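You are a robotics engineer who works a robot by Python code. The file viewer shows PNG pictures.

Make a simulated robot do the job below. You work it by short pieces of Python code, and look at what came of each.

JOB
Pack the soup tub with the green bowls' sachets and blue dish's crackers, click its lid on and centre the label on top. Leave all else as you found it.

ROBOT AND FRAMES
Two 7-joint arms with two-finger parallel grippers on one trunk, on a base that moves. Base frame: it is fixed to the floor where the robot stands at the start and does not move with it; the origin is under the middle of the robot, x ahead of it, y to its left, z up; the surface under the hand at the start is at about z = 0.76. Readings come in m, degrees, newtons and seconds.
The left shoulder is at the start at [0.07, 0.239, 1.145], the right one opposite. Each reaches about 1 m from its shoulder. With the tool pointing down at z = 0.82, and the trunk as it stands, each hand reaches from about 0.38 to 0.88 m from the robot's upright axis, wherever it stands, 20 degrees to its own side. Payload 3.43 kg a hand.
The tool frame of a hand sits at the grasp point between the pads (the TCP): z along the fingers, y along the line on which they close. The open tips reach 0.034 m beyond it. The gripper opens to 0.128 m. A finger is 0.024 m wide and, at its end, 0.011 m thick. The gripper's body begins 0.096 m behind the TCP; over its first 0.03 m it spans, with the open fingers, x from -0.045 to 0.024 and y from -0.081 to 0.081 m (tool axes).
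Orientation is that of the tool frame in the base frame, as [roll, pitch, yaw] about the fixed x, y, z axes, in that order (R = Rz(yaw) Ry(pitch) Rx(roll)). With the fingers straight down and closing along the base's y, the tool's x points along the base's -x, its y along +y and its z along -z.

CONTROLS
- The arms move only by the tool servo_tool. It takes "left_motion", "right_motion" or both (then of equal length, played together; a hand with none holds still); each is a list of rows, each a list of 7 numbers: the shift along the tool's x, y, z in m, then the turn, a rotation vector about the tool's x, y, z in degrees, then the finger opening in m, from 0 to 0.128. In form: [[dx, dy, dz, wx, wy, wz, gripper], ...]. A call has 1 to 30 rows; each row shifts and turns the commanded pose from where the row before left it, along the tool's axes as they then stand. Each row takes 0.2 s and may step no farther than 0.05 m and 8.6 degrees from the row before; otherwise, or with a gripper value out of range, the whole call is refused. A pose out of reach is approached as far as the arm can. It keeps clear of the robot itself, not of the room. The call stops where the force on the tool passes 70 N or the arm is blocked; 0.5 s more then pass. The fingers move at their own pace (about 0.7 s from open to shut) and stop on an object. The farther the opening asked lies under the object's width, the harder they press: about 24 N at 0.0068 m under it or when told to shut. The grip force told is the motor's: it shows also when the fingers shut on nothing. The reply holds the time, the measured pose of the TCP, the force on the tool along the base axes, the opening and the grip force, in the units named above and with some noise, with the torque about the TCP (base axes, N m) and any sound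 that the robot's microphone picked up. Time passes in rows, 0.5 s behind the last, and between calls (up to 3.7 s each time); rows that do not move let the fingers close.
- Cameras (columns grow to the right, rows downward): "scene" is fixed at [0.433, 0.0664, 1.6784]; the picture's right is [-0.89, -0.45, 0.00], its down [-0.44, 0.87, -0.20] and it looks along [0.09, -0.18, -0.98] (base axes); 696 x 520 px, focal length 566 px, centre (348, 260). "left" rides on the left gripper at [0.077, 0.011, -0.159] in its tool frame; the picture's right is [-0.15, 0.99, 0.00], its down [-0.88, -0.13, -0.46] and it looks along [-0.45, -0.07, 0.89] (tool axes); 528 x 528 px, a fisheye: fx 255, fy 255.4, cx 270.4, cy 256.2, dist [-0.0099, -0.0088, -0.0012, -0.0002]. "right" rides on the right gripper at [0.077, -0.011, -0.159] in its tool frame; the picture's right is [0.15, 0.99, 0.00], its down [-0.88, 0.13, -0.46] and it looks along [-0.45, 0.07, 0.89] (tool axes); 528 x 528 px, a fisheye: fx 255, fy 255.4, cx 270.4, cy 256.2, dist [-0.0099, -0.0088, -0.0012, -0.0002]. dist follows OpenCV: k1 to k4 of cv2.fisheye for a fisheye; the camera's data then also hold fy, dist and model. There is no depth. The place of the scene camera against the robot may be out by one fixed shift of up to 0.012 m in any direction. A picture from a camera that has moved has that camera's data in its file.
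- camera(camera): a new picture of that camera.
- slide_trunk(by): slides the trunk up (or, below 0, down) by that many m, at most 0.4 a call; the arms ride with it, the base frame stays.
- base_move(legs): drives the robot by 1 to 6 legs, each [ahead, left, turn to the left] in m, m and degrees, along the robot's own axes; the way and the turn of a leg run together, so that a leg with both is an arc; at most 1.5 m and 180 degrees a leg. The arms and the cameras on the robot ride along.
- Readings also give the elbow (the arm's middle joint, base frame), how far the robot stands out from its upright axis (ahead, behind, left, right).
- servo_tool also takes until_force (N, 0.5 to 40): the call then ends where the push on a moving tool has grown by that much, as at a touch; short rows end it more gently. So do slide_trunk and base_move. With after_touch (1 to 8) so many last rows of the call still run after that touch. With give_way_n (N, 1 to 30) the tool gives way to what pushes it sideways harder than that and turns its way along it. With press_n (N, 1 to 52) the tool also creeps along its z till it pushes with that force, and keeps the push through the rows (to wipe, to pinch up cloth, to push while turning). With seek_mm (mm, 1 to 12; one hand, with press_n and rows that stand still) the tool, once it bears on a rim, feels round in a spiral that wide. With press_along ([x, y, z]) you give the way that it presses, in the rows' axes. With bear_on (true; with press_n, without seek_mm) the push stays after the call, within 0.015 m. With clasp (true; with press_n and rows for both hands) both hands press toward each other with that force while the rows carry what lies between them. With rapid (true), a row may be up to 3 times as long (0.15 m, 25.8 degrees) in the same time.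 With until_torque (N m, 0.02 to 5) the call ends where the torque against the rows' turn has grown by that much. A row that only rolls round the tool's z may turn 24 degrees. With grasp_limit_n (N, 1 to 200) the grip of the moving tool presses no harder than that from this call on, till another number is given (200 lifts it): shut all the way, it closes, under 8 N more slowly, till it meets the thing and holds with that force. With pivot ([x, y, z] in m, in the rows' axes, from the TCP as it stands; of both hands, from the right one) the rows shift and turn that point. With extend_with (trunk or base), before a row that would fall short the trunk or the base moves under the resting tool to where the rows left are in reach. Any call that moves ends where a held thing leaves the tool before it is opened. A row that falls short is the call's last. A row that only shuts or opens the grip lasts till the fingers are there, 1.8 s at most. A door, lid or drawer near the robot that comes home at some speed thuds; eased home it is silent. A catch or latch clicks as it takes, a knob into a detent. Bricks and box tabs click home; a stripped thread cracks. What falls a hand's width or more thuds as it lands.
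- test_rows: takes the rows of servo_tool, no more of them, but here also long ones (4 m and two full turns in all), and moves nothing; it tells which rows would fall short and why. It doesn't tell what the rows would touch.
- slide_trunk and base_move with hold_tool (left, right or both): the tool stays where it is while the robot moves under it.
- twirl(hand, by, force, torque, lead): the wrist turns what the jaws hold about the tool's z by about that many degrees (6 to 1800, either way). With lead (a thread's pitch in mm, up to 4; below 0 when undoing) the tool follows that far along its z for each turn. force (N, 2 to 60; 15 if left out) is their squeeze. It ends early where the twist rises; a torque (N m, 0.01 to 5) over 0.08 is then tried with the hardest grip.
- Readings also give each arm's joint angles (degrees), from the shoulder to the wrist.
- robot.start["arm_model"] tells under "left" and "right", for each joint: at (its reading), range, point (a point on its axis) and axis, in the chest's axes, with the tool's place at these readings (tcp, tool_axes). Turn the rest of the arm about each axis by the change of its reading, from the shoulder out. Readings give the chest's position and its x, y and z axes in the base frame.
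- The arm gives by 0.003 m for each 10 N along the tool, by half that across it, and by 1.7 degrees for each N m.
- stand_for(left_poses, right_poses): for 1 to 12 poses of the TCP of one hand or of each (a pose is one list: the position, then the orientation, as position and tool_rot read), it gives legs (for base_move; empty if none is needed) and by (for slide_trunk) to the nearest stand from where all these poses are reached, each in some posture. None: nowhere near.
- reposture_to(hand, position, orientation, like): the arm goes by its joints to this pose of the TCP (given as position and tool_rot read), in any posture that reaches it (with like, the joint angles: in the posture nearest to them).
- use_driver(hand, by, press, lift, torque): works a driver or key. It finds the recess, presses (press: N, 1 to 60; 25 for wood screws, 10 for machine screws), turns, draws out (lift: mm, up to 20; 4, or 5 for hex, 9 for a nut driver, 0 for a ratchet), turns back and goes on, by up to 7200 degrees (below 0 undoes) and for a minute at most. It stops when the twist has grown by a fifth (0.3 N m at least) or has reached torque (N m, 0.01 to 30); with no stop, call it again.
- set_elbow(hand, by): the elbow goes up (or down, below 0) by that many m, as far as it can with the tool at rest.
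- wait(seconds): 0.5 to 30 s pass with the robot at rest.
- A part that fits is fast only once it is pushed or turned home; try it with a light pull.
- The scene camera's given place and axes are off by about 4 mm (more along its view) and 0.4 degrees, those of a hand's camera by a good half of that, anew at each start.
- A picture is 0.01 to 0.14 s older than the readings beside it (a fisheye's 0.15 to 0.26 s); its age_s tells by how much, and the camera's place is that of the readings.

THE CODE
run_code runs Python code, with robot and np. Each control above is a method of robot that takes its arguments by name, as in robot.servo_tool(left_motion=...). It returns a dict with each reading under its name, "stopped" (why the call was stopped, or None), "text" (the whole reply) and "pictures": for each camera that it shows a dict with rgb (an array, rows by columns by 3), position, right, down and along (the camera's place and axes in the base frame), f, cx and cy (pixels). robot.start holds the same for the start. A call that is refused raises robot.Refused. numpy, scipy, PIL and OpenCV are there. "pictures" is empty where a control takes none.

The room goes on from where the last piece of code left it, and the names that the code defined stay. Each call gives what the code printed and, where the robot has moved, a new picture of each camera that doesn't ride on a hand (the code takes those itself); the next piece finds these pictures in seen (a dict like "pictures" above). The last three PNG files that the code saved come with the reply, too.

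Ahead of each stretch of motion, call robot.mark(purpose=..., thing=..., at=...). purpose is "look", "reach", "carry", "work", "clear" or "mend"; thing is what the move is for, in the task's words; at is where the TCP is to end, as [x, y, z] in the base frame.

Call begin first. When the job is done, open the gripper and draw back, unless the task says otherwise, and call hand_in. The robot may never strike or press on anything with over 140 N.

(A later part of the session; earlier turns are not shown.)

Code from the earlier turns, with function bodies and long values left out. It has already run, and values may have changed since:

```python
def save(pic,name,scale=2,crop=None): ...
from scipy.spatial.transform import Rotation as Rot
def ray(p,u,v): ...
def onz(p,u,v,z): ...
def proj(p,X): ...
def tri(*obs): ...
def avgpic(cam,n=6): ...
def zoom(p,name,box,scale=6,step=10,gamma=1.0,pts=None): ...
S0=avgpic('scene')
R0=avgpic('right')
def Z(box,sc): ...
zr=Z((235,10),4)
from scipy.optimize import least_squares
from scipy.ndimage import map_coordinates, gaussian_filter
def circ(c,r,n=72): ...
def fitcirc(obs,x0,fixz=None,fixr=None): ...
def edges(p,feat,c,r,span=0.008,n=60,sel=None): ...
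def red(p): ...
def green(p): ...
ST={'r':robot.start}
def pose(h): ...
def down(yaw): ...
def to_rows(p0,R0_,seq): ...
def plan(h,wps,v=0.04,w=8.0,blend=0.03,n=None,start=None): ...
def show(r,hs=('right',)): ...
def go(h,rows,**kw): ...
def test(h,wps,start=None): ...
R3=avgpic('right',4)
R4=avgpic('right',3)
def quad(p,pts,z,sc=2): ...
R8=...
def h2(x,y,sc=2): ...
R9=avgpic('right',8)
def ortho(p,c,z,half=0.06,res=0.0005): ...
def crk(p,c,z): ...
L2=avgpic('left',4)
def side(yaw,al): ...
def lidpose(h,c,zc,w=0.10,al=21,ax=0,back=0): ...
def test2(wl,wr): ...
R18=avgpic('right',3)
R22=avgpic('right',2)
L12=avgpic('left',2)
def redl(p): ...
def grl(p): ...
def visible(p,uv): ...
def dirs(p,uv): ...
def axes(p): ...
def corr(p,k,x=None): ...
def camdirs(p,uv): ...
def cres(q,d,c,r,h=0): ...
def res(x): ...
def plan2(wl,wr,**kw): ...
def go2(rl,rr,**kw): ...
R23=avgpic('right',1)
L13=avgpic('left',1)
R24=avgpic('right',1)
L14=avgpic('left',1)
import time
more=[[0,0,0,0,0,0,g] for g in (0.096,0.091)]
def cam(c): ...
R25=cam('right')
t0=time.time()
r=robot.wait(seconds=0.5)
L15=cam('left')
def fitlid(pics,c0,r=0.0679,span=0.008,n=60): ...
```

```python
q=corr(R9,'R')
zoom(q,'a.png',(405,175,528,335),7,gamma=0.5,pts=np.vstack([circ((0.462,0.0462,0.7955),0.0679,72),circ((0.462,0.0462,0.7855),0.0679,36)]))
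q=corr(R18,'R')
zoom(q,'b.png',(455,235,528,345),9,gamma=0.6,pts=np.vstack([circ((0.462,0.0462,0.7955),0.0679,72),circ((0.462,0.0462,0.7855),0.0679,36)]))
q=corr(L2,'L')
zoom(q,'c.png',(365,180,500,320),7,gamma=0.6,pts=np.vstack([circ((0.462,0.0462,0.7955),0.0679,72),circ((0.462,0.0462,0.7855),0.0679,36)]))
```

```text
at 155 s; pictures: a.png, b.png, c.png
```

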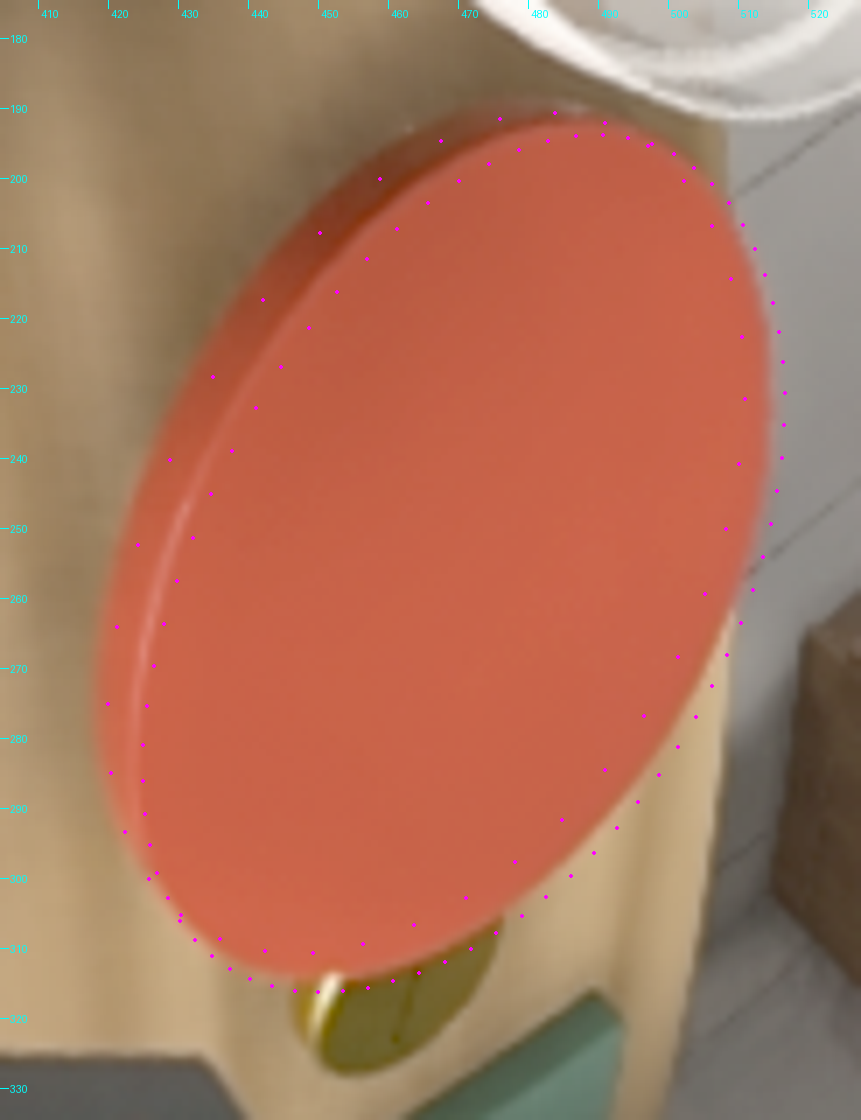

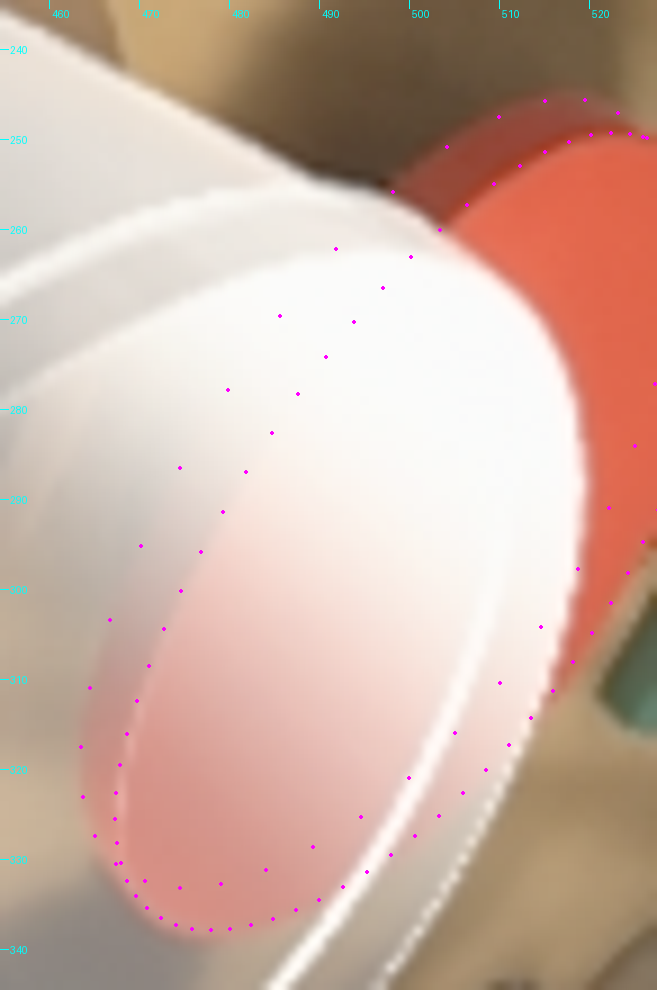

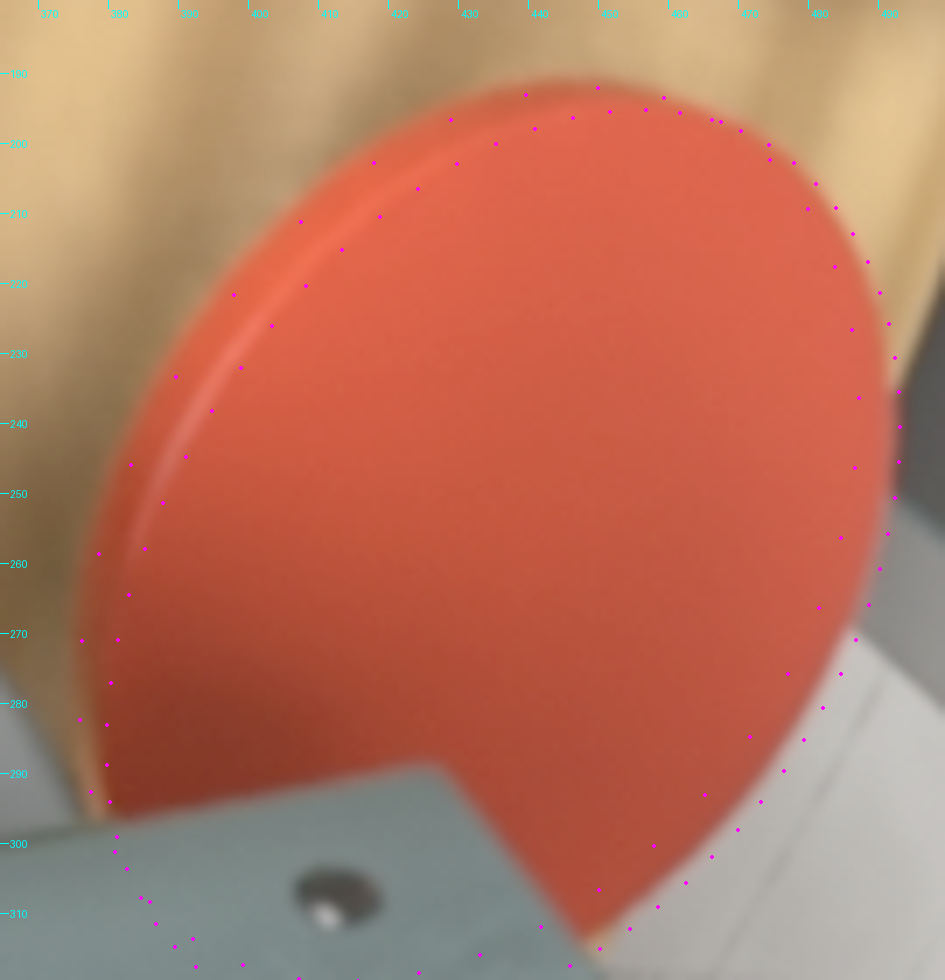

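```python
a=Z((160,65),4);b=Z((145,0),4);qR=corr(R23,'R');qL=corr(L13,'L')
for nm,u,v in [('left -x',(247,170),(760,846)),('left +x',(770,260),(206,927)),('right -x',(172,586),(688,432)),('right +x',(733,666),(162,517))]:
    print(nm,tri((qR,*a(*u)),(qL,*b(*v))))
o=fitlid([('R',R23),('L',L13)],[0.462,0.046,0.795])
print(tri((qR,*proj(qR,o[1][:3])[0]),(qL,*proj(qL,o[2][:3])[0])))
# tub rim with corrected cameras, before it moved
z3=Z((185,135),6)
t3=[z3(*q) for q in [(80,490),(500,96),(935,490),(200,222),(800,205),(325,863),(755,825),(150,720),(880,690)]]
t4=[h2(*q) for q in [(294,535),(540,324),(775,540),(370,380),(700,390),(745,640),(305,598)]]
t8=[h2(*q) for q in [(320,535),(545,335),(763,540),(335,600),(740,635)]]
zb=Z((275,120),4);sp=[zb(*q) for q in [(251,532),(425,355),(609,535),(428,710),(300,410),(556,408),(556,660),(302,657)]]
rp=[zr(*q) for q in [(832,193),(905,588),(1019,440),(945,255),(985,555)]]
obs=[(corr(R3,'R'),t3),(corr(R4,'R'),t4),(corr(R8,'R'),t8),(corr(R0,'R'),rp),(corr(S0,'S'),sp)]
print(fitcirc(obs,[0.47,-0.118,0.865,0.066]))
for o in obs: print(fitcirc([o],[0.47,-0.118,0.865,0.066],fixr=0.0660))
```

```text
left -x (array([0.406 , 0.0899, 0.7913]), [5.208895201816744e-06, 5.208895201827432e-06])
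left +x (array([0.5197, 0.091 , 0.7894]), [0.0003571515939594316, 0.00035715159395918066])
right -x (array([ 0.4061, -0.0007,  0.79  ]), [0.00017508733949270347, 0.00017508733949277627])
right +x (array([ 0.5205, -0.0001,  0.7913]), [0.0006736343738933684, 0.0006736343738932548])
  lid [0.4623 0.0459 0.7976] slope deg [-2.   0.4] 0.00079
  lid [0.4621 0.0472 0.7965] slope deg [0. 0.] 0.00028
  lid [0.4609 0.0448 0.7958] slope deg [-0. -0.] 0.00014
(array([0.4612, 0.0461, 0.8004]), [0.0006287484437388372, 0.0006287484437387559])
(array([ 0.4679, -0.1177,  0.8693,  0.0655]), 0.0012250237139173473)
(array([ 0.4688, -0.1184,  0.8662,  0.066 ]), 0.00021100031727775843)
(array([ 0.4686, -0.1189,  0.8698,  0.066 ]), 0.0005717155819223779)
(array([ 0.4671, -0.1164,  0.872 ,  0.066 ]), 0.0013744490406683932)
(array([ 0.4684, -0.1174,  0.8673,  0.066 ]), 0.0007535867535405653)
(array([ 0.4673, -0.1177,  0.8667,  0.066 ]), 0.0004119267359258777)
at 155 s; pictures: none, as the robot has not moved
```

```python
def rel(h,d,g): return [*map(float,pose(h)[1].inv().apply(d)),0,0,0,g]
def both(steps,**kw):
    t0=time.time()
    try: return go2([rel('left',d,g) for d,g in steps],[rel('right',d,g) for d,g in steps],**kw)
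    finally: print('wall',round(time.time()-t0),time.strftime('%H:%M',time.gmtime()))
_=cam('scene')
robot.mark(purpose='mend',thing='grip on the lid',at=[0.4624,-0.0226,0.8178])
r=both([([0,0,0],0.104)])
r=both([([0,0,0.0045],0.104)])
r=both([([0,0,0],0.094)])
R26=cam('right');L16=cam('left')
zoom(R26,'a.png',(160,65,395,325),3,gamma=0.7);zoom(L16,'b.png',(145,0,380,275),3,gamma=0.7)
o=fitlid([('R',R26),('L',L16)],[0.462,0.046,0.795])
```

```text
cam scene 328.5
t 160.6 stopped: None
  left [0.462, 0.1146, 0.8138] [179.8, -21.4, -90.1] F [-0.4, 0.0, 0.1] T [0.0, 0.02, 0.01] w 0.1045 gf 0.0 q [64.7, 45.8, -77.9, 127.3, -103.6, 74.3, -11.7]
  right [0.4616, -0.0222, 0.8133] [-179.6, -20.6, 89.7] F [-0.9, 0.0, 0.4] T [-0.01, 0.01, -0.01] w 0.1036 gf 0.1 q [65.8, 31.9, -79.7, 123.7, -108.1, 78.0, -1.4]
  | left joints allow a turn about the tool's z of: [160.0, -190.0]
  | right joints allow a turn about the tool's z of: [190.0, -180.0]
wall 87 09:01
t 161.6 stopped: None
  left [0.462, 0.1144, 0.8183] [179.9, -21.4, -90.1] F [0.1, -0.1, 0.8] T [-0.01, 0.0, 0.03] w 0.1045 gf 0.0 q [65.0, 45.7, -77.7, 127.5, -103.2, 74.7, -11.5]
  right [0.4616, -0.0225, 0.8164] [-179.6, -20.6, 89.7] F [0.2, -0.6, 0.1] T [0.04, -0.01, -0.02] w 0.1036 gf 0.1 q [66.1, 31.9, -79.4, 123.9, -107.7, 78.3, -1.2]
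  | left joints allow a turn about the tool's z of: [160.0, -190.0]
  | right joints allow a turn about the tool's z of: [190.0, -180.0]
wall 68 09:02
t 162.7 stopped: None
  left [0.462, 0.1149, 0.8186] [179.8, -21.3, -90.1] F [-0.4, 2.3, 0.0] T [0.05, -0.04, 0.02] w 0.0984 gf 3.8 q [65.1, 45.8, -77.6, 127.5, -103.0, 74.8, -11.5]
  right [0.462, -0.0232, 0.817] [-179.9, -20.6, 89.7] F [0.7, -1.7, 0.8] T [-0.07, 0.02, -0.07] w 0.098 gf 3.1 q [66.1, 32.1, -79.4, 124.2, -108.0, 78.3, -1.1]
  | left joints allow a turn about the tool's z of: [160.0, -190.0]
  | right joints allow a turn about the tool's z of: [190.0, -180.0]
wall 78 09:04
cam right 32.3
cam left 39.7
  lid [0.4622 0.0456 0.797 ] slope deg [-0.1  0.6] 0.00082
  lid [0.4632 0.0466 0.7963] slope deg [0. 0.] 0.0003
  lid [0.4612 0.0451 0.7958] slope deg [ 0. -0.] 0.00021
at 164 s; pictures: scene, a.png, b.png
```

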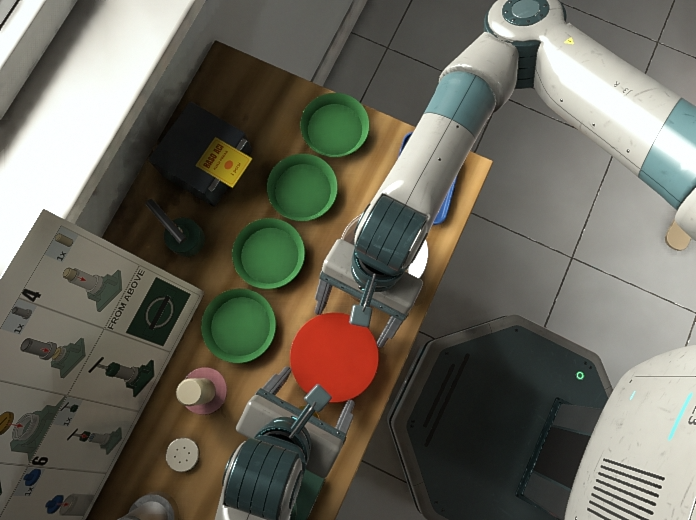

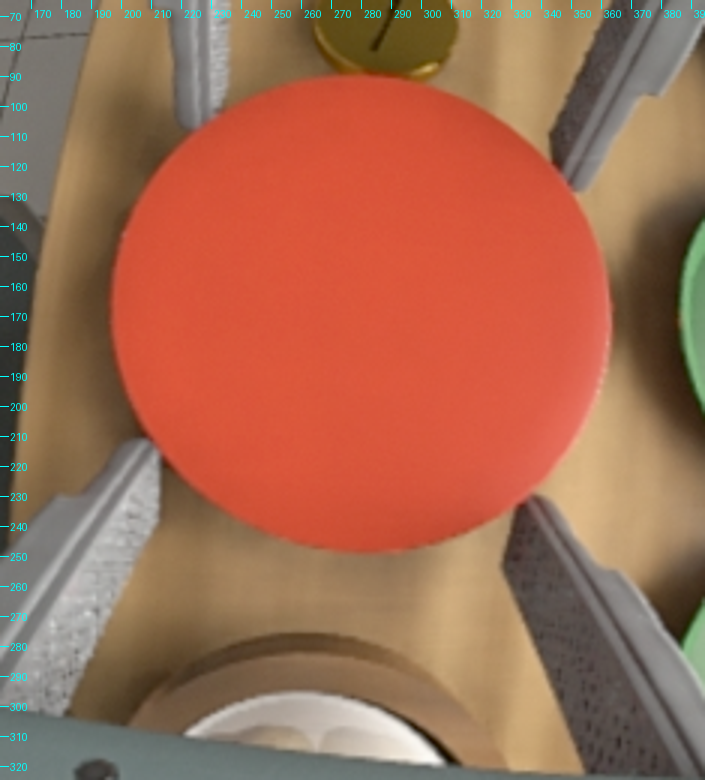

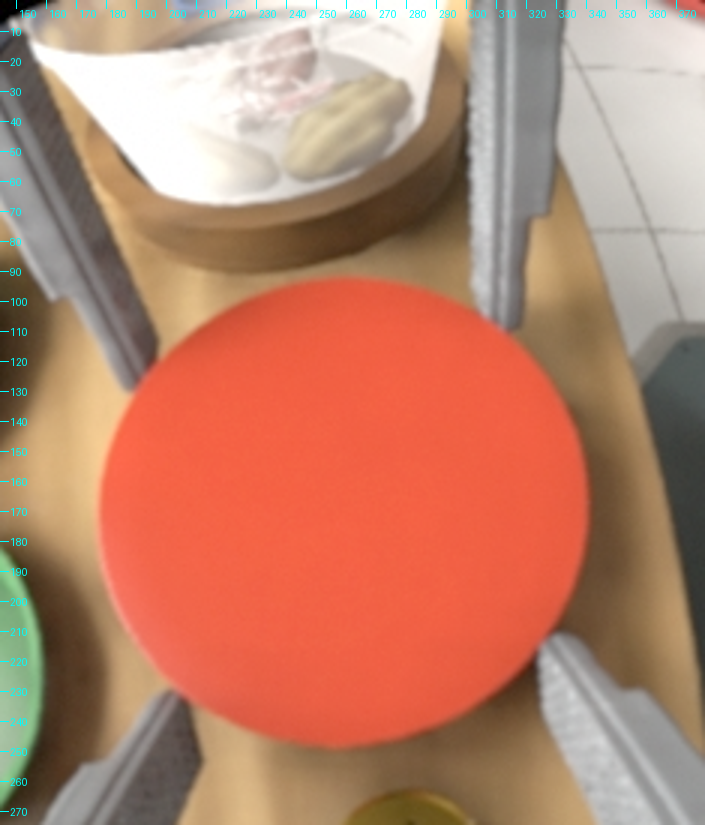

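```python
R27=cam('right')
o=fitlid([('R',R27)],[0.462,0.046,0.795])
robot.mark(purpose='carry',thing='lid to the soup tub',at=[0.468,-0.187,0.893])
r=both([([0,0,0],0.089)],grasp_limit_n=10)
if min(r['left_grip_force'],r['right_grip_force'])>4 and min(r['left_gripper_width'],r['right_gripper_width'])>0.091:
    r=both([([0,0,0.003],0.089),([0,0,0.006],0.089),([0,0,0.006],0.089)])
R28=cam('right');L17=cam('left')
zoom(R28,'a.png',(160,65,395,325),3,gamma=0.7);zoom(L17,'b.png',(135,0,380,275),3,gamma=0.7)
o=fitlid([('R',R28),('L',L17)],[0.462,0.046,r['right_position'][2]-0.022])
```

```text
cam right 286.6
  lid [0.4633 0.0466 0.7965] slope deg [0. 0.] 0.00031
  lid [0.4633 0.0466 0.7965] slope deg [0. 0.] 0.00031
t 169.6 stopped: None
  left [0.4625, 0.1149, 0.819] [179.7, -21.2, -89.8] F [0.0, 4.4, 0.7] T [0.15, 0.13, 0.05] w 0.0963 gf 7.9 q [65.1, 45.9, -77.6, 127.5, -103.0, 74.8, -11.4]
  right [0.4625, -0.0235, 0.8169] [-179.9, -20.5, 89.7] F [-0.8, -5.6, 0.7] T [-0.13, -0.11, 0.02] w 0.0969 gf 8.4 q [66.2, 32.1, -79.4, 124.0, -107.7, 78.4, -1.2]
  | left joints allow a turn about the tool's z of: [160.0, -190.0]
  | right joints allow a turn about the tool's z of: [190.0, -180.0]
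wall 83 09:12
t 171.3 stopped: None
  left [0.4637, 0.1165, 0.834] [179.9, -20.8, -90.1] F [0.0, 6.9, 0.7] T [0.14, -0.07, 0.0] w 0.0948 gf 8.4 q [66.6, 45.6, -76.9, 128.1, -101.5, 76.3, -10.7]
  right [0.4624, -0.0247, 0.8322] [-179.8, -20.4, 89.6] F [0.2, -6.7, -1.0] T [-0.17, 0.12, 0.01] w 0.0958 gf 8.0 q [67.5, 32.0, -78.6, 124.7, -106.2, 79.5, -0.5]
  | left joints allow a turn about the tool's z of: [160.0, -190.0]
  | right joints allow a turn about the tool's z of: [180.0, -170.0]
wall 91 09:14
cam right 19.5
cam left 28.7
  lid [0.4637 0.0452 0.8126] slope deg [-1.3 -0.2] 0.00078
  lid [0.4638 0.0463 0.8112] slope deg [0. 0.] 0.0003
  lid [0.4627 0.044  0.8114] slope deg [ 0. -0.] 0.00028
at 173 s; pictures: scene, a.png, b.png
```

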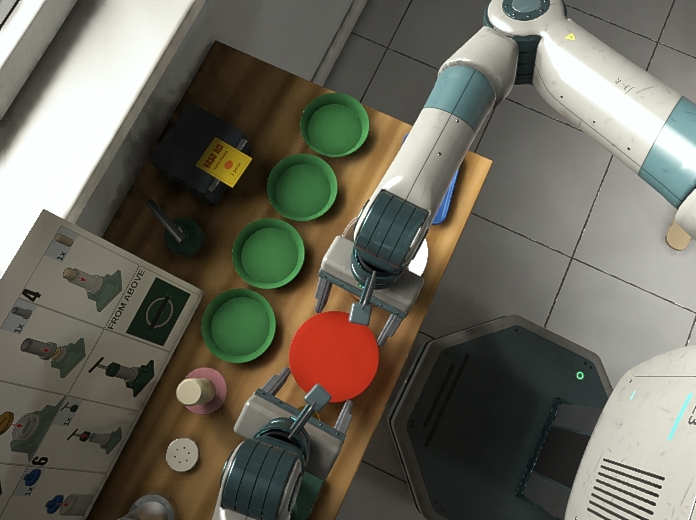

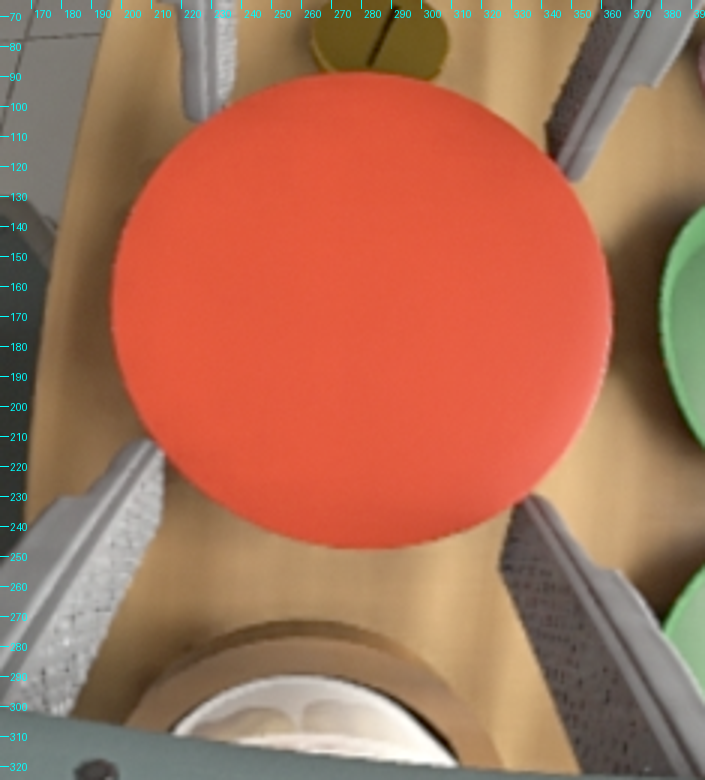

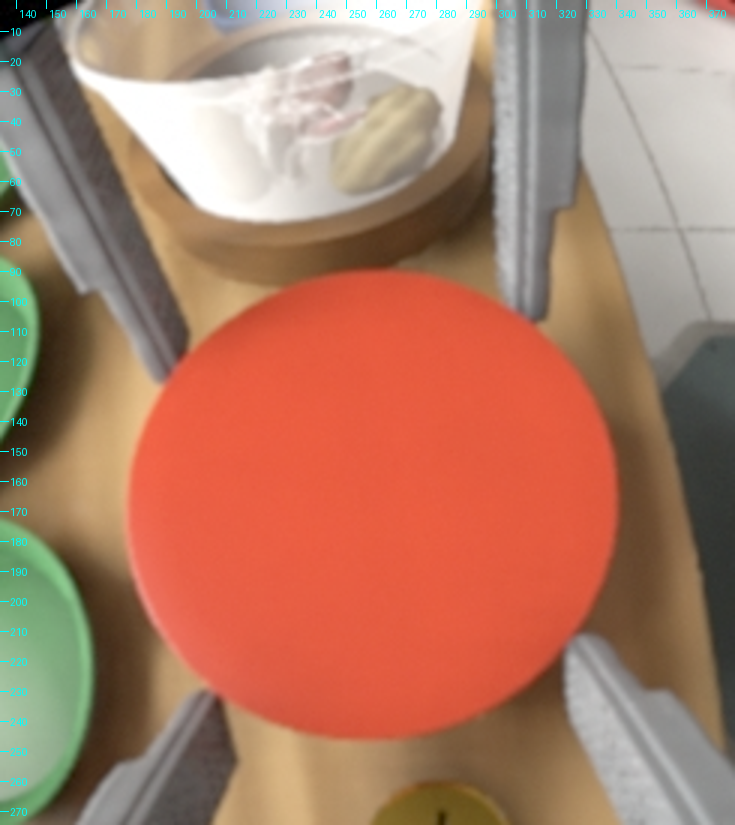

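```python
def steps_for(offs,v=0.02,blend=0.025,g=0.089):
    I=Rot.identity();rows=plan('right',[(o,None,None) for o in offs],v=v,blend=blend,start=(np.zeros(3),I,g))
    return [(r_[:3],g) for r_ in rows]
R29=cam('right');o=fitlid([('R',R29)],[0.463,0.046,0.811])
if abs(o[0][2]-0.8112)<0.003:
    st=steps_for([(0,0,0.084),(0.004,-0.113,0.084)],v=0.02,blend=0.02);print(len(st))
    r=both(st)
R30=cam('right');L18=cam('left')
save(R30,'r.png',2);save(L18,'l.png',2)
c=(np.array(r['right_position'])+r['left_position'])/2
o=fitlid([('R',R30),('L',L18)],[c[0],c[1],c[2]-0.022])
```

```text
cam right 262.4
  lid [0.4638 0.0464 0.8113] slope deg [0. 0.] 0.00033
  lid [0.4638 0.0464 0.8113] slope deg [0. 0.] 0.00033
12
t 180.7 stopped: None
  left [0.467, 0.0044, 0.9185] [179.8, -20.9, -90.0] F [0.4, 6.2, 1.2] T [0.2, -0.08, -0.02] w 0.0928 gf 8.4 q [76.8, 28.7, -74.9, 124.6, -96.2, 82.7, 3.7]
  right [0.4664, -0.1375, 0.9159] [-180.0, -20.5, 89.9] F [-0.2, -5.9, -0.4] T [-0.2, 0.04, 0.03] w 0.0947 gf 9.4 q [73.4, 48.1, -70.2, 129.7, -90.4, 82.4, -10.5]
  | left joints allow a turn about the tool's z of: [170.0, -170.0]
  | right joints allow a turn about the tool's z of: [180.0, -160.0]
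wall 264 09:24
cam right 34.5
cam left 50.6
  lid [ 0.467  -0.0688  0.8946] slope deg [1.2 2.6] 0.0007
  lid [ 0.4675 -0.0668  0.8944] slope deg [0. 0.] 0.00046
  lid [ 0.4675 -0.0689  0.8926] slope deg [0. 0.] 0.00055
at 182 s; pictures: scene, r.png, l.png
```

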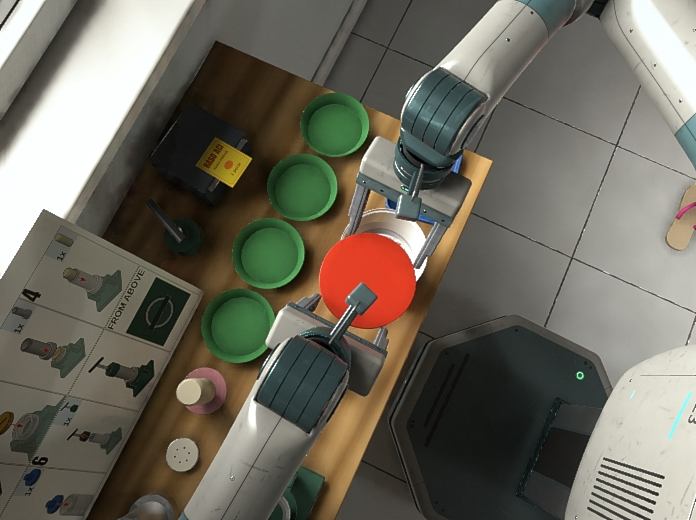

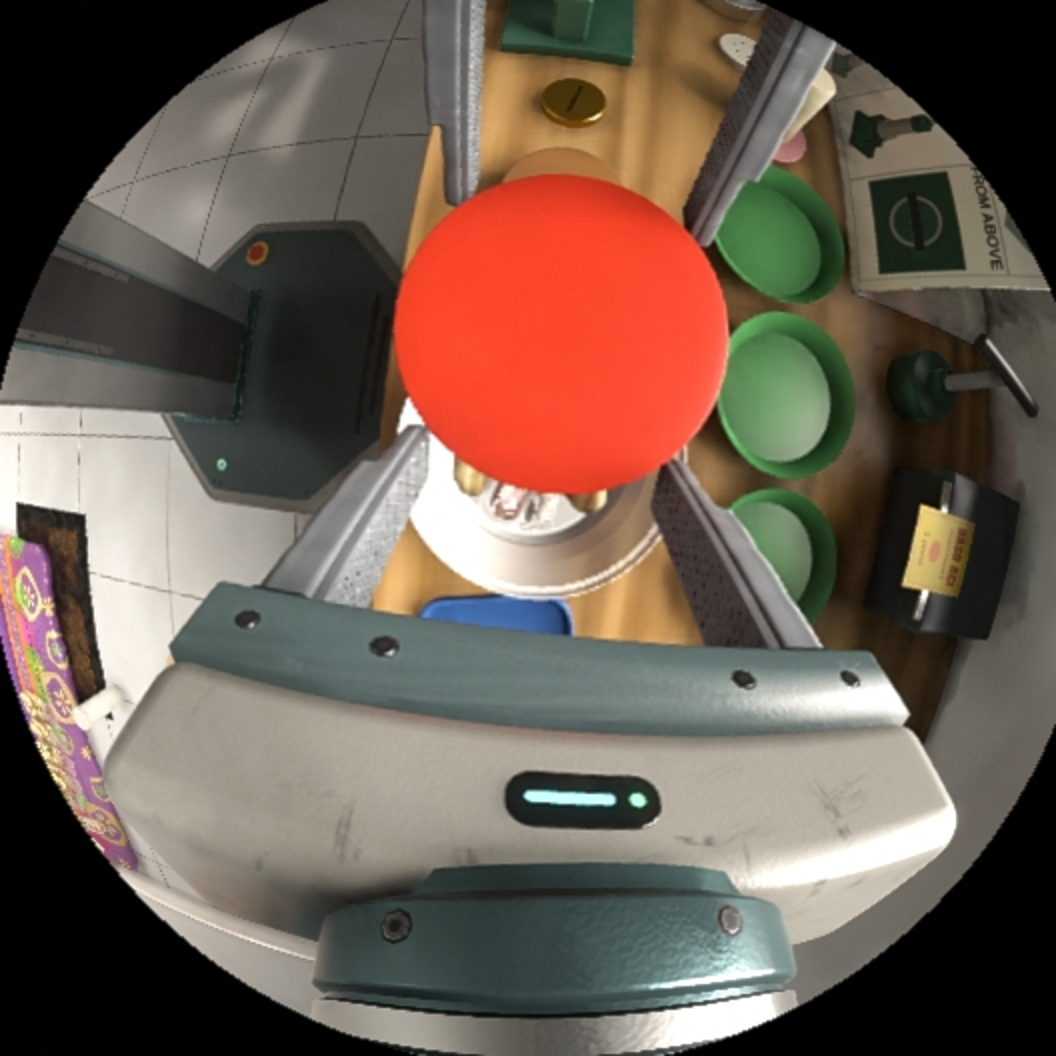

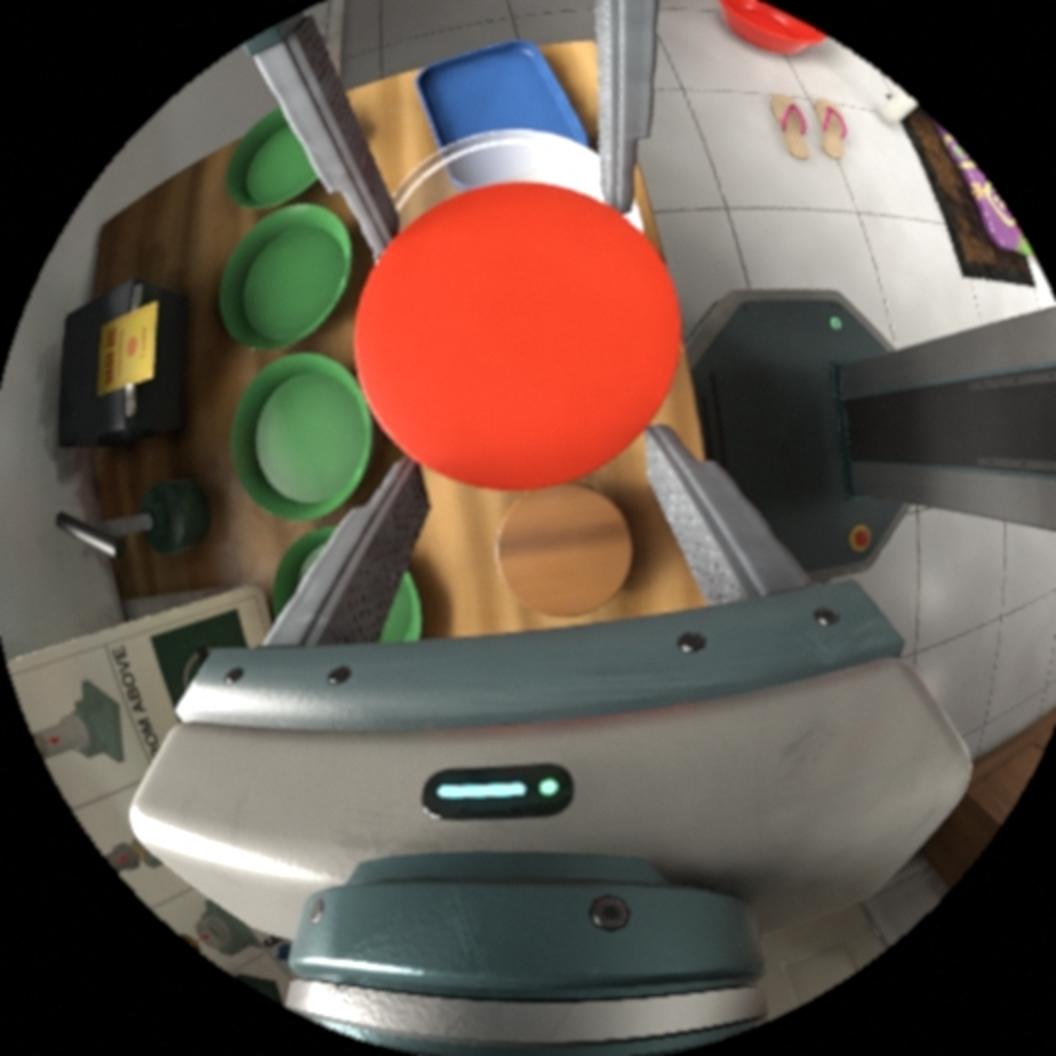

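```python
S10=seen['scene']
def tubfit(p,k,c0,sel,z=0.867,r=0.0658,name=None,box=None):
    q=corr(p,k);f=p['rgb'].astype(float).min(2);out=[]
    for a in np.radians(sel):
        rr=np.linspace(r+0.007,r-0.005,121)
        uv=proj(q,np.stack([c0[0]+rr*np.cos(a),c0[1]+rr*np.sin(a),np.full(121,z)],1))
        v=map_coordinates(f,[uv[:,1],uv[:,0]],order=1);bg=np.median(v[:15]);th=bg+max(22,0.33*(v.max()-bg))
        i=np.argmax(v>th)
        if i>10: out.append(uv[i])
    x,e=fitcirc([(q,out)],[c0[0],c0[1],z,r],fixz=z,fixr=r)
    x2,e2=fitcirc([(q,out)],[c0[0],c0[1],z,r],fixz=z)
    print('  tub',k,x[:2],round(e,5),len(out),'free r',x2[[0,1,3]])
    if name: zoom(q,name,box,6,pts=np.vstack([circ((x[0],x[1],z),r,48)]))
    return x[:2]
SELR=list(range(215,330,4));SELL=list(range(225,325,4))
tR=tubfit(R30,'R',(0.467,-0.119),SELR,name='a.png',box=(185,180,355,315))
tL=tubfit(L18,'L',(0.467,-0.119),SELL,name='b.png',box=(170,45,340,150))
tS=tubfit(S10,'S',(0.467,-0.119),list(range(190,212,4))+list(range(240,320,4)),name='c.png',box=(310,195,445,335))
o=fitlid([('S',S10)],[0.467,-0.068,0.894])
q=corr(S10,'S');uv=edges(q,redl(S10),[0.467,-0.068,0.894],0.068,n=60);print(fitcirc([(q,uv)],[0.467,-0.068,0.894,0.068],fixz=0.890))
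q=corr(S0,'S');uv=edges(q,redl(S0),[0.462,0.046,0.795],0.068,n=60);print(fitcirc([(q,uv)],[0.462,0.046,0.795,0.068],fixz=0.791))
```

```text
tub R [ 0.4677 -0.1208] 0.00105 29 free r [ 0.4677 -0.1205  0.0661]
  tub L [ 0.4665 -0.1231] 0.00153 25 free r [ 0.4665 -0.124   0.065 ]
  tub S [ 0.4674 -0.1196] 0.00216 22 free r [ 0.4671 -0.1205  0.065 ]
  lid [ 0.4671 -0.0671  0.8895] slope deg [0. 0.] 0.00164
  lid [ 0.4671 -0.0671  0.8895] slope deg [0. 0.] 0.00164
(array([ 0.4671, -0.0671,  0.894 ,  0.0678]), 0.0016414748323334168)
(array([0.462 , 0.0462, 0.7951, 0.0683]), 0.0003506252138256095)
at 182 s; pictures: a.png, b.png, c.png
```

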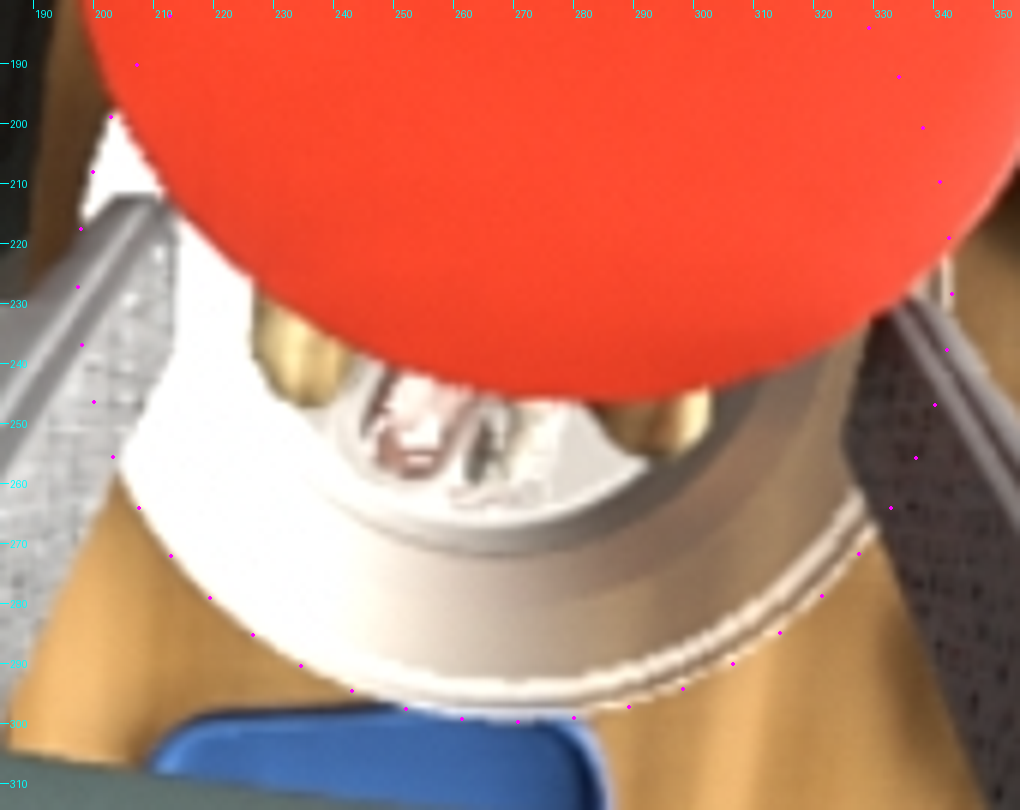

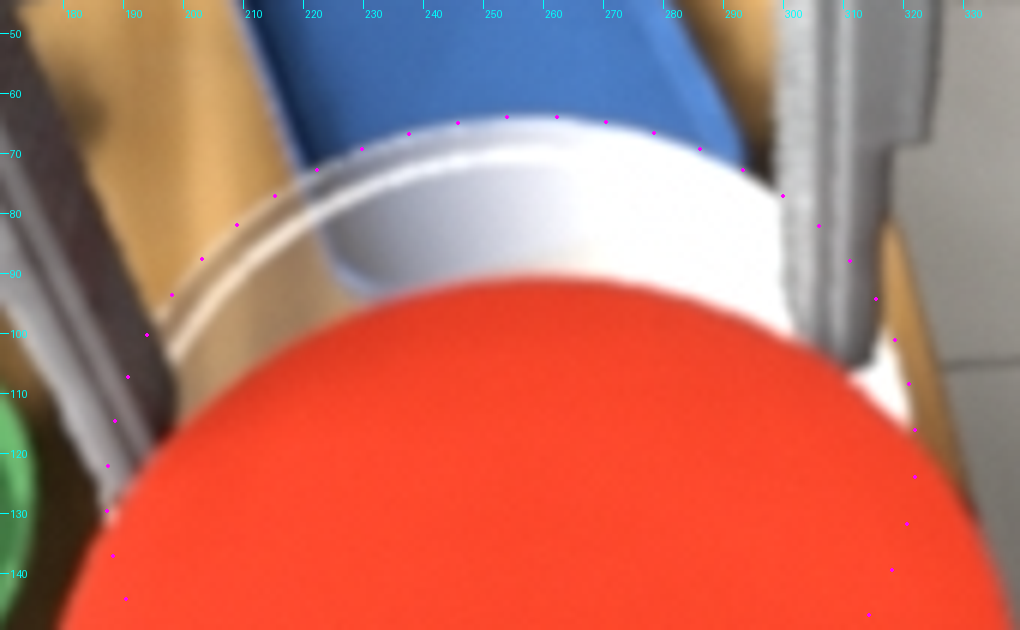

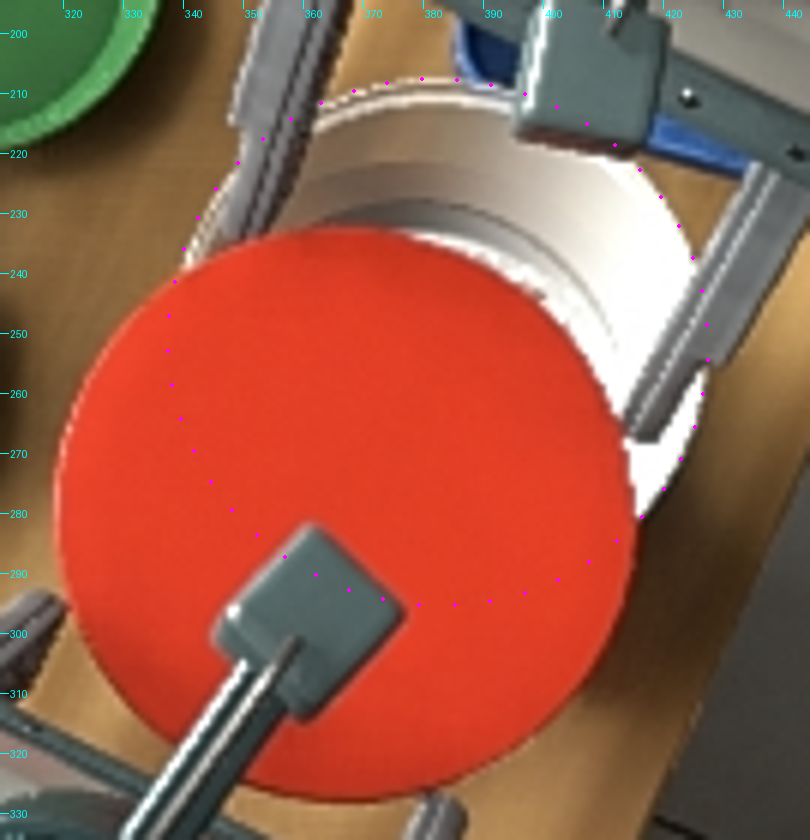

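```python
R31=cam('right');o=fitlid([('R',R31)],[0.467,-0.067,0.894])[0]
tR=tubfit(R31,'R',(0.4675,-0.120),SELR)
d=tR-o[:2]+[-0.0002,0.0002];print('d',d)
if abs(o[2]-0.894)<0.003 and np.linalg.norm(d-[0,-0.054])<0.006:
    robot.mark(purpose='carry',thing='lid onto the soup tub',at=[float(0.4664+d[0]),float(-0.1375+d[1]),0.895])
    r=both(steps_for([(d[0],d[1],-0.004),(d[0],d[1],-0.011)],v=0.016,blend=0.006))
    r=both([([0,0,-0.0015],0.089)]*10,until_force=2.5)
R32=cam('right');L19=cam('left')
zoom(R32,'a.png',(160,55,395,325),3,gamma=0.8);zoom(L19,'b.png',(135,55,380,325),3,gamma=0.8)
c=(np.array(r['right_position'])+r['left_position'])/2
o=fitlid([('R',R32),('L',L19)],[c[0],c[1],c[2]-0.023])
```

```text
cam right 362.7
  lid [ 0.4675 -0.0668  0.8944] slope deg [0. 0.] 0.00051
  lid [ 0.4675 -0.0668  0.8944] slope deg [0. 0.] 0.00051
  tub R [ 0.4677 -0.1206] 0.00078 29 free r [ 0.4677 -0.1204  0.066 ]
d [ 0.     -0.0537]
t 188.6 stopped: None
  left [0.4671, -0.0504, 0.9074] [179.6, -20.9, -89.9] F [-0.1, 7.5, 0.8] T [0.2, 0.08, 0.02] w 0.0927 gf 8.6 q [76.4, 21.1, -76.7, 120.4, -99.3, 82.7, 6.9]
  right [0.4665, -0.1921, 0.9035] [-179.7, -20.5, 89.9] F [-0.6, -7.7, -1.0] T [-0.19, -0.02, 0.02] w 0.0944 gf 9.3 q [70.6, 55.9, -68.8, 129.3, -88.6, 81.2, -18.9]
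  | left joints allow a turn about the tool's z of: [180.0, -170.0]
  | right joints allow a turn about the tool's z of: [190.0, -150.0]
wall 162 09:35
t 190.7 stopped: stopped in row 7 (left hand): the force on the tool changed by as much as was asked; the commanded pose now lies on the row's line, as far along as the tool got
  left [0.4669, -0.0501, 0.9022] [179.7, -21.1, -89.9] F [1.3, 5.4, 1.5] T [0.12, -0.01, 0.04] w 0.093 gf 7.7 q [75.8, 21.4, -77.0, 120.5, -100.1, 82.3, 6.6]
  right [0.4662, -0.1934, 0.9001] [-179.5, -20.7, 89.8] F [-0.4, -5.8, 0.0] T [-0.15, -0.02, 0.04] w 0.0941 gf 8.2 q [69.9, 55.9, -68.9, 129.1, -89.1, 80.8, -19.2]
  | left joints allow a turn about the tool's z of: [180.0, -170.0]
  | right joints allow a turn about the tool's z of: [190.0, -150.0]
  | stopped in row 7 (left hand): the force on the tool changed by as much as was asked; the commanded pose now lies on the row's line, as far along as the tool got
wall 142 09:38
cam right 22.3
cam left 45.5
  lid [ 0.4661 -0.1223  0.8791] slope deg [1.3 2.1] 0.00085
  lid [ 0.4677 -0.1206  0.8788] slope deg [0. 0.] 0.00054
  lid [ 0.466  -0.1222  0.8775] slope deg [0. 0.] 0.00049
at 192 s; pictures: scene, a.png, b.png
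```

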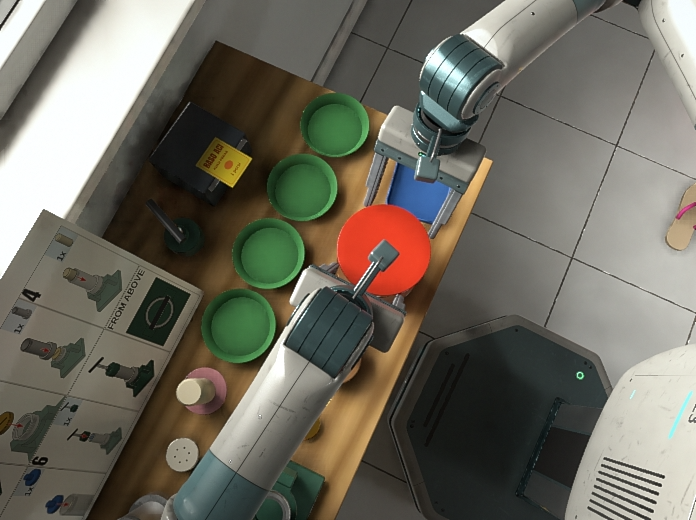

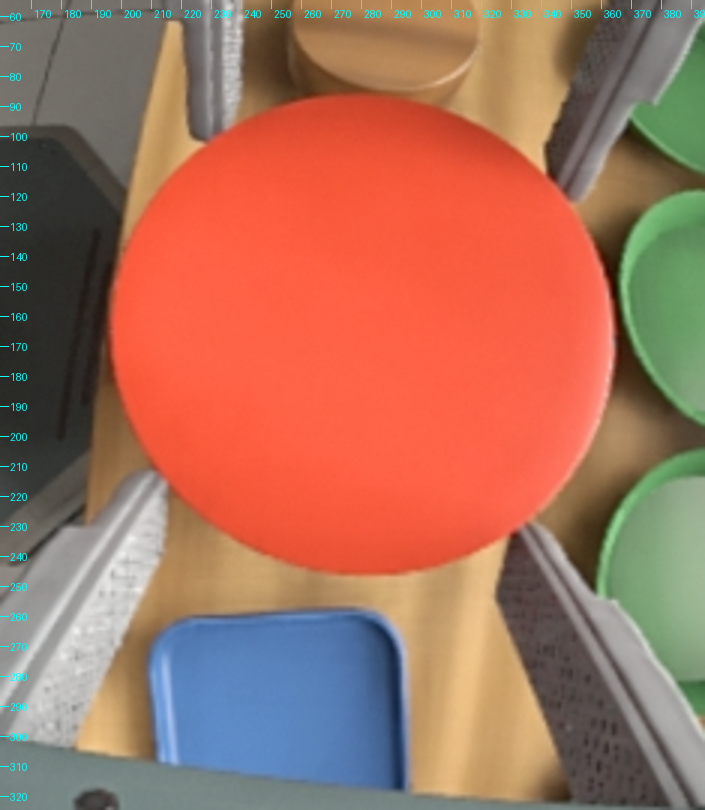

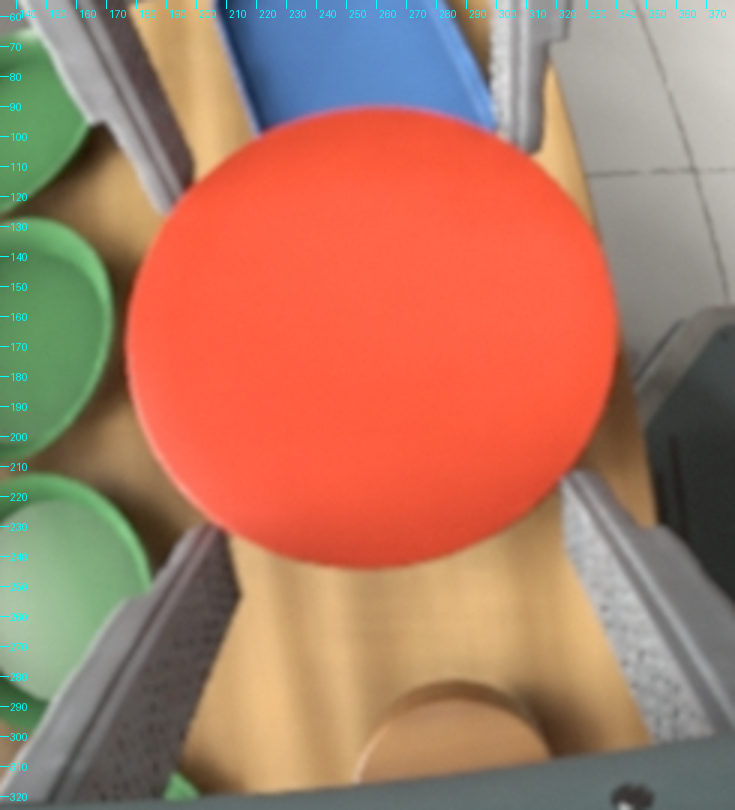

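```python
def hpose(tip,psi,th,s=1):
    psi,th=np.radians([psi,th]);z=np.array([np.cos(th)*np.cos(psi),np.cos(th)*np.sin(psi),-np.sin(th)]);x=s*np.array([-np.sin(psi),np.cos(psi),0]);y=np.cross(z,x)
    return np.array(tip)-0.034*z,Rot.from_matrix(np.stack([x,y,z],1))
S11=cam('scene')
robot.mark(purpose='clear',thing='lid',at=[0.466,-0.193,0.90])
r=both([([0,0,0],0.112)])
R33=cam('right');L20=cam('left')
o=fitlid([('R',R33),('L',L20)],[0.467,-0.121,0.877])
zoom(R33,'a.png',(160,55,395,325),3,gamma=0.8);zoom(L20,'b.png',(135,55,380,325),3,gamma=0.8)
pl,Ql=pose('left');pr,Qr=pose('right')
wl=[(pl+[0,0.004,0.03],Ql),((0.467,-0.08,0.935),side(90,10)),((0.467,-0.121,0.925),down(90))]
wr=[(pr+[0,-0.02,0.03],Qr),hpose((0.52,-0.26,0.90),80,50),hpose((0.60,-0.27,0.88),65,30)]
print([np.degrees((a[1].inv()*b[1]).magnitude()) for a,b in zip(wr,wr[1:])],np.degrees((wr[0][1].inv()*wr[2][1]).magnitude()))
back=((0.467,0.0,0.96),side(90,20))
test2([wl[0],wl[2],back,back,back,back,back],[wr[0],wr[2],hpose((0.70,-0.17,0.845),40,25),hpose((0.733,-0.142,0.831),40,25),hpose((0.68,-0.16,0.93),45,25),hpose((0.45,-0.14,0.93),75,25),hpose((0.45,-0.14,0.882),75,25)])
```

```text
cam scene 295.0
t 198.4 stopped: None
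  left [0.4665, -0.0506, 0.9024] [179.9, -21.1, -90.0] F [0.1, 0.2, 0.7] T [-0.03, 0.01, 0.0] w 0.1123 gf 0.2 q [75.8, 21.3, -77.0, 120.6, -100.3, 82.3, 6.8]
  right [0.4675, -0.1891, 0.898] [-179.9, -20.9, 89.9] F [-0.9, -0.7, -0.3] T [-0.01, -0.03, 0.01] w 0.1122 gf 0.0 q [69.8, 55.6, -68.9, 129.3, -89.6, 80.5, -18.8]
  | left joints allow a turn about the tool's z of: [180.0, -170.0]
  | right joints allow a turn about the tool's z of: [190.0, -150.0]
wall 163 09:48
cam right 36.9
cam left 44.3
  lid [ 0.4666 -0.1214  0.8728] slope deg [1.4 0.4] 0.00031
  lid [ 0.4673 -0.1214  0.8732] slope deg [0. 0.] 0.0003
  lid [ 0.467  -0.1212  0.8729] slope deg [0. 0.] 0.00037
[np.float64(83.30742895024487), np.float64(24.954120252232197)] 79.93844704374122
every row is in reach
at 200 s; pictures: scene, a.png, b.png
```

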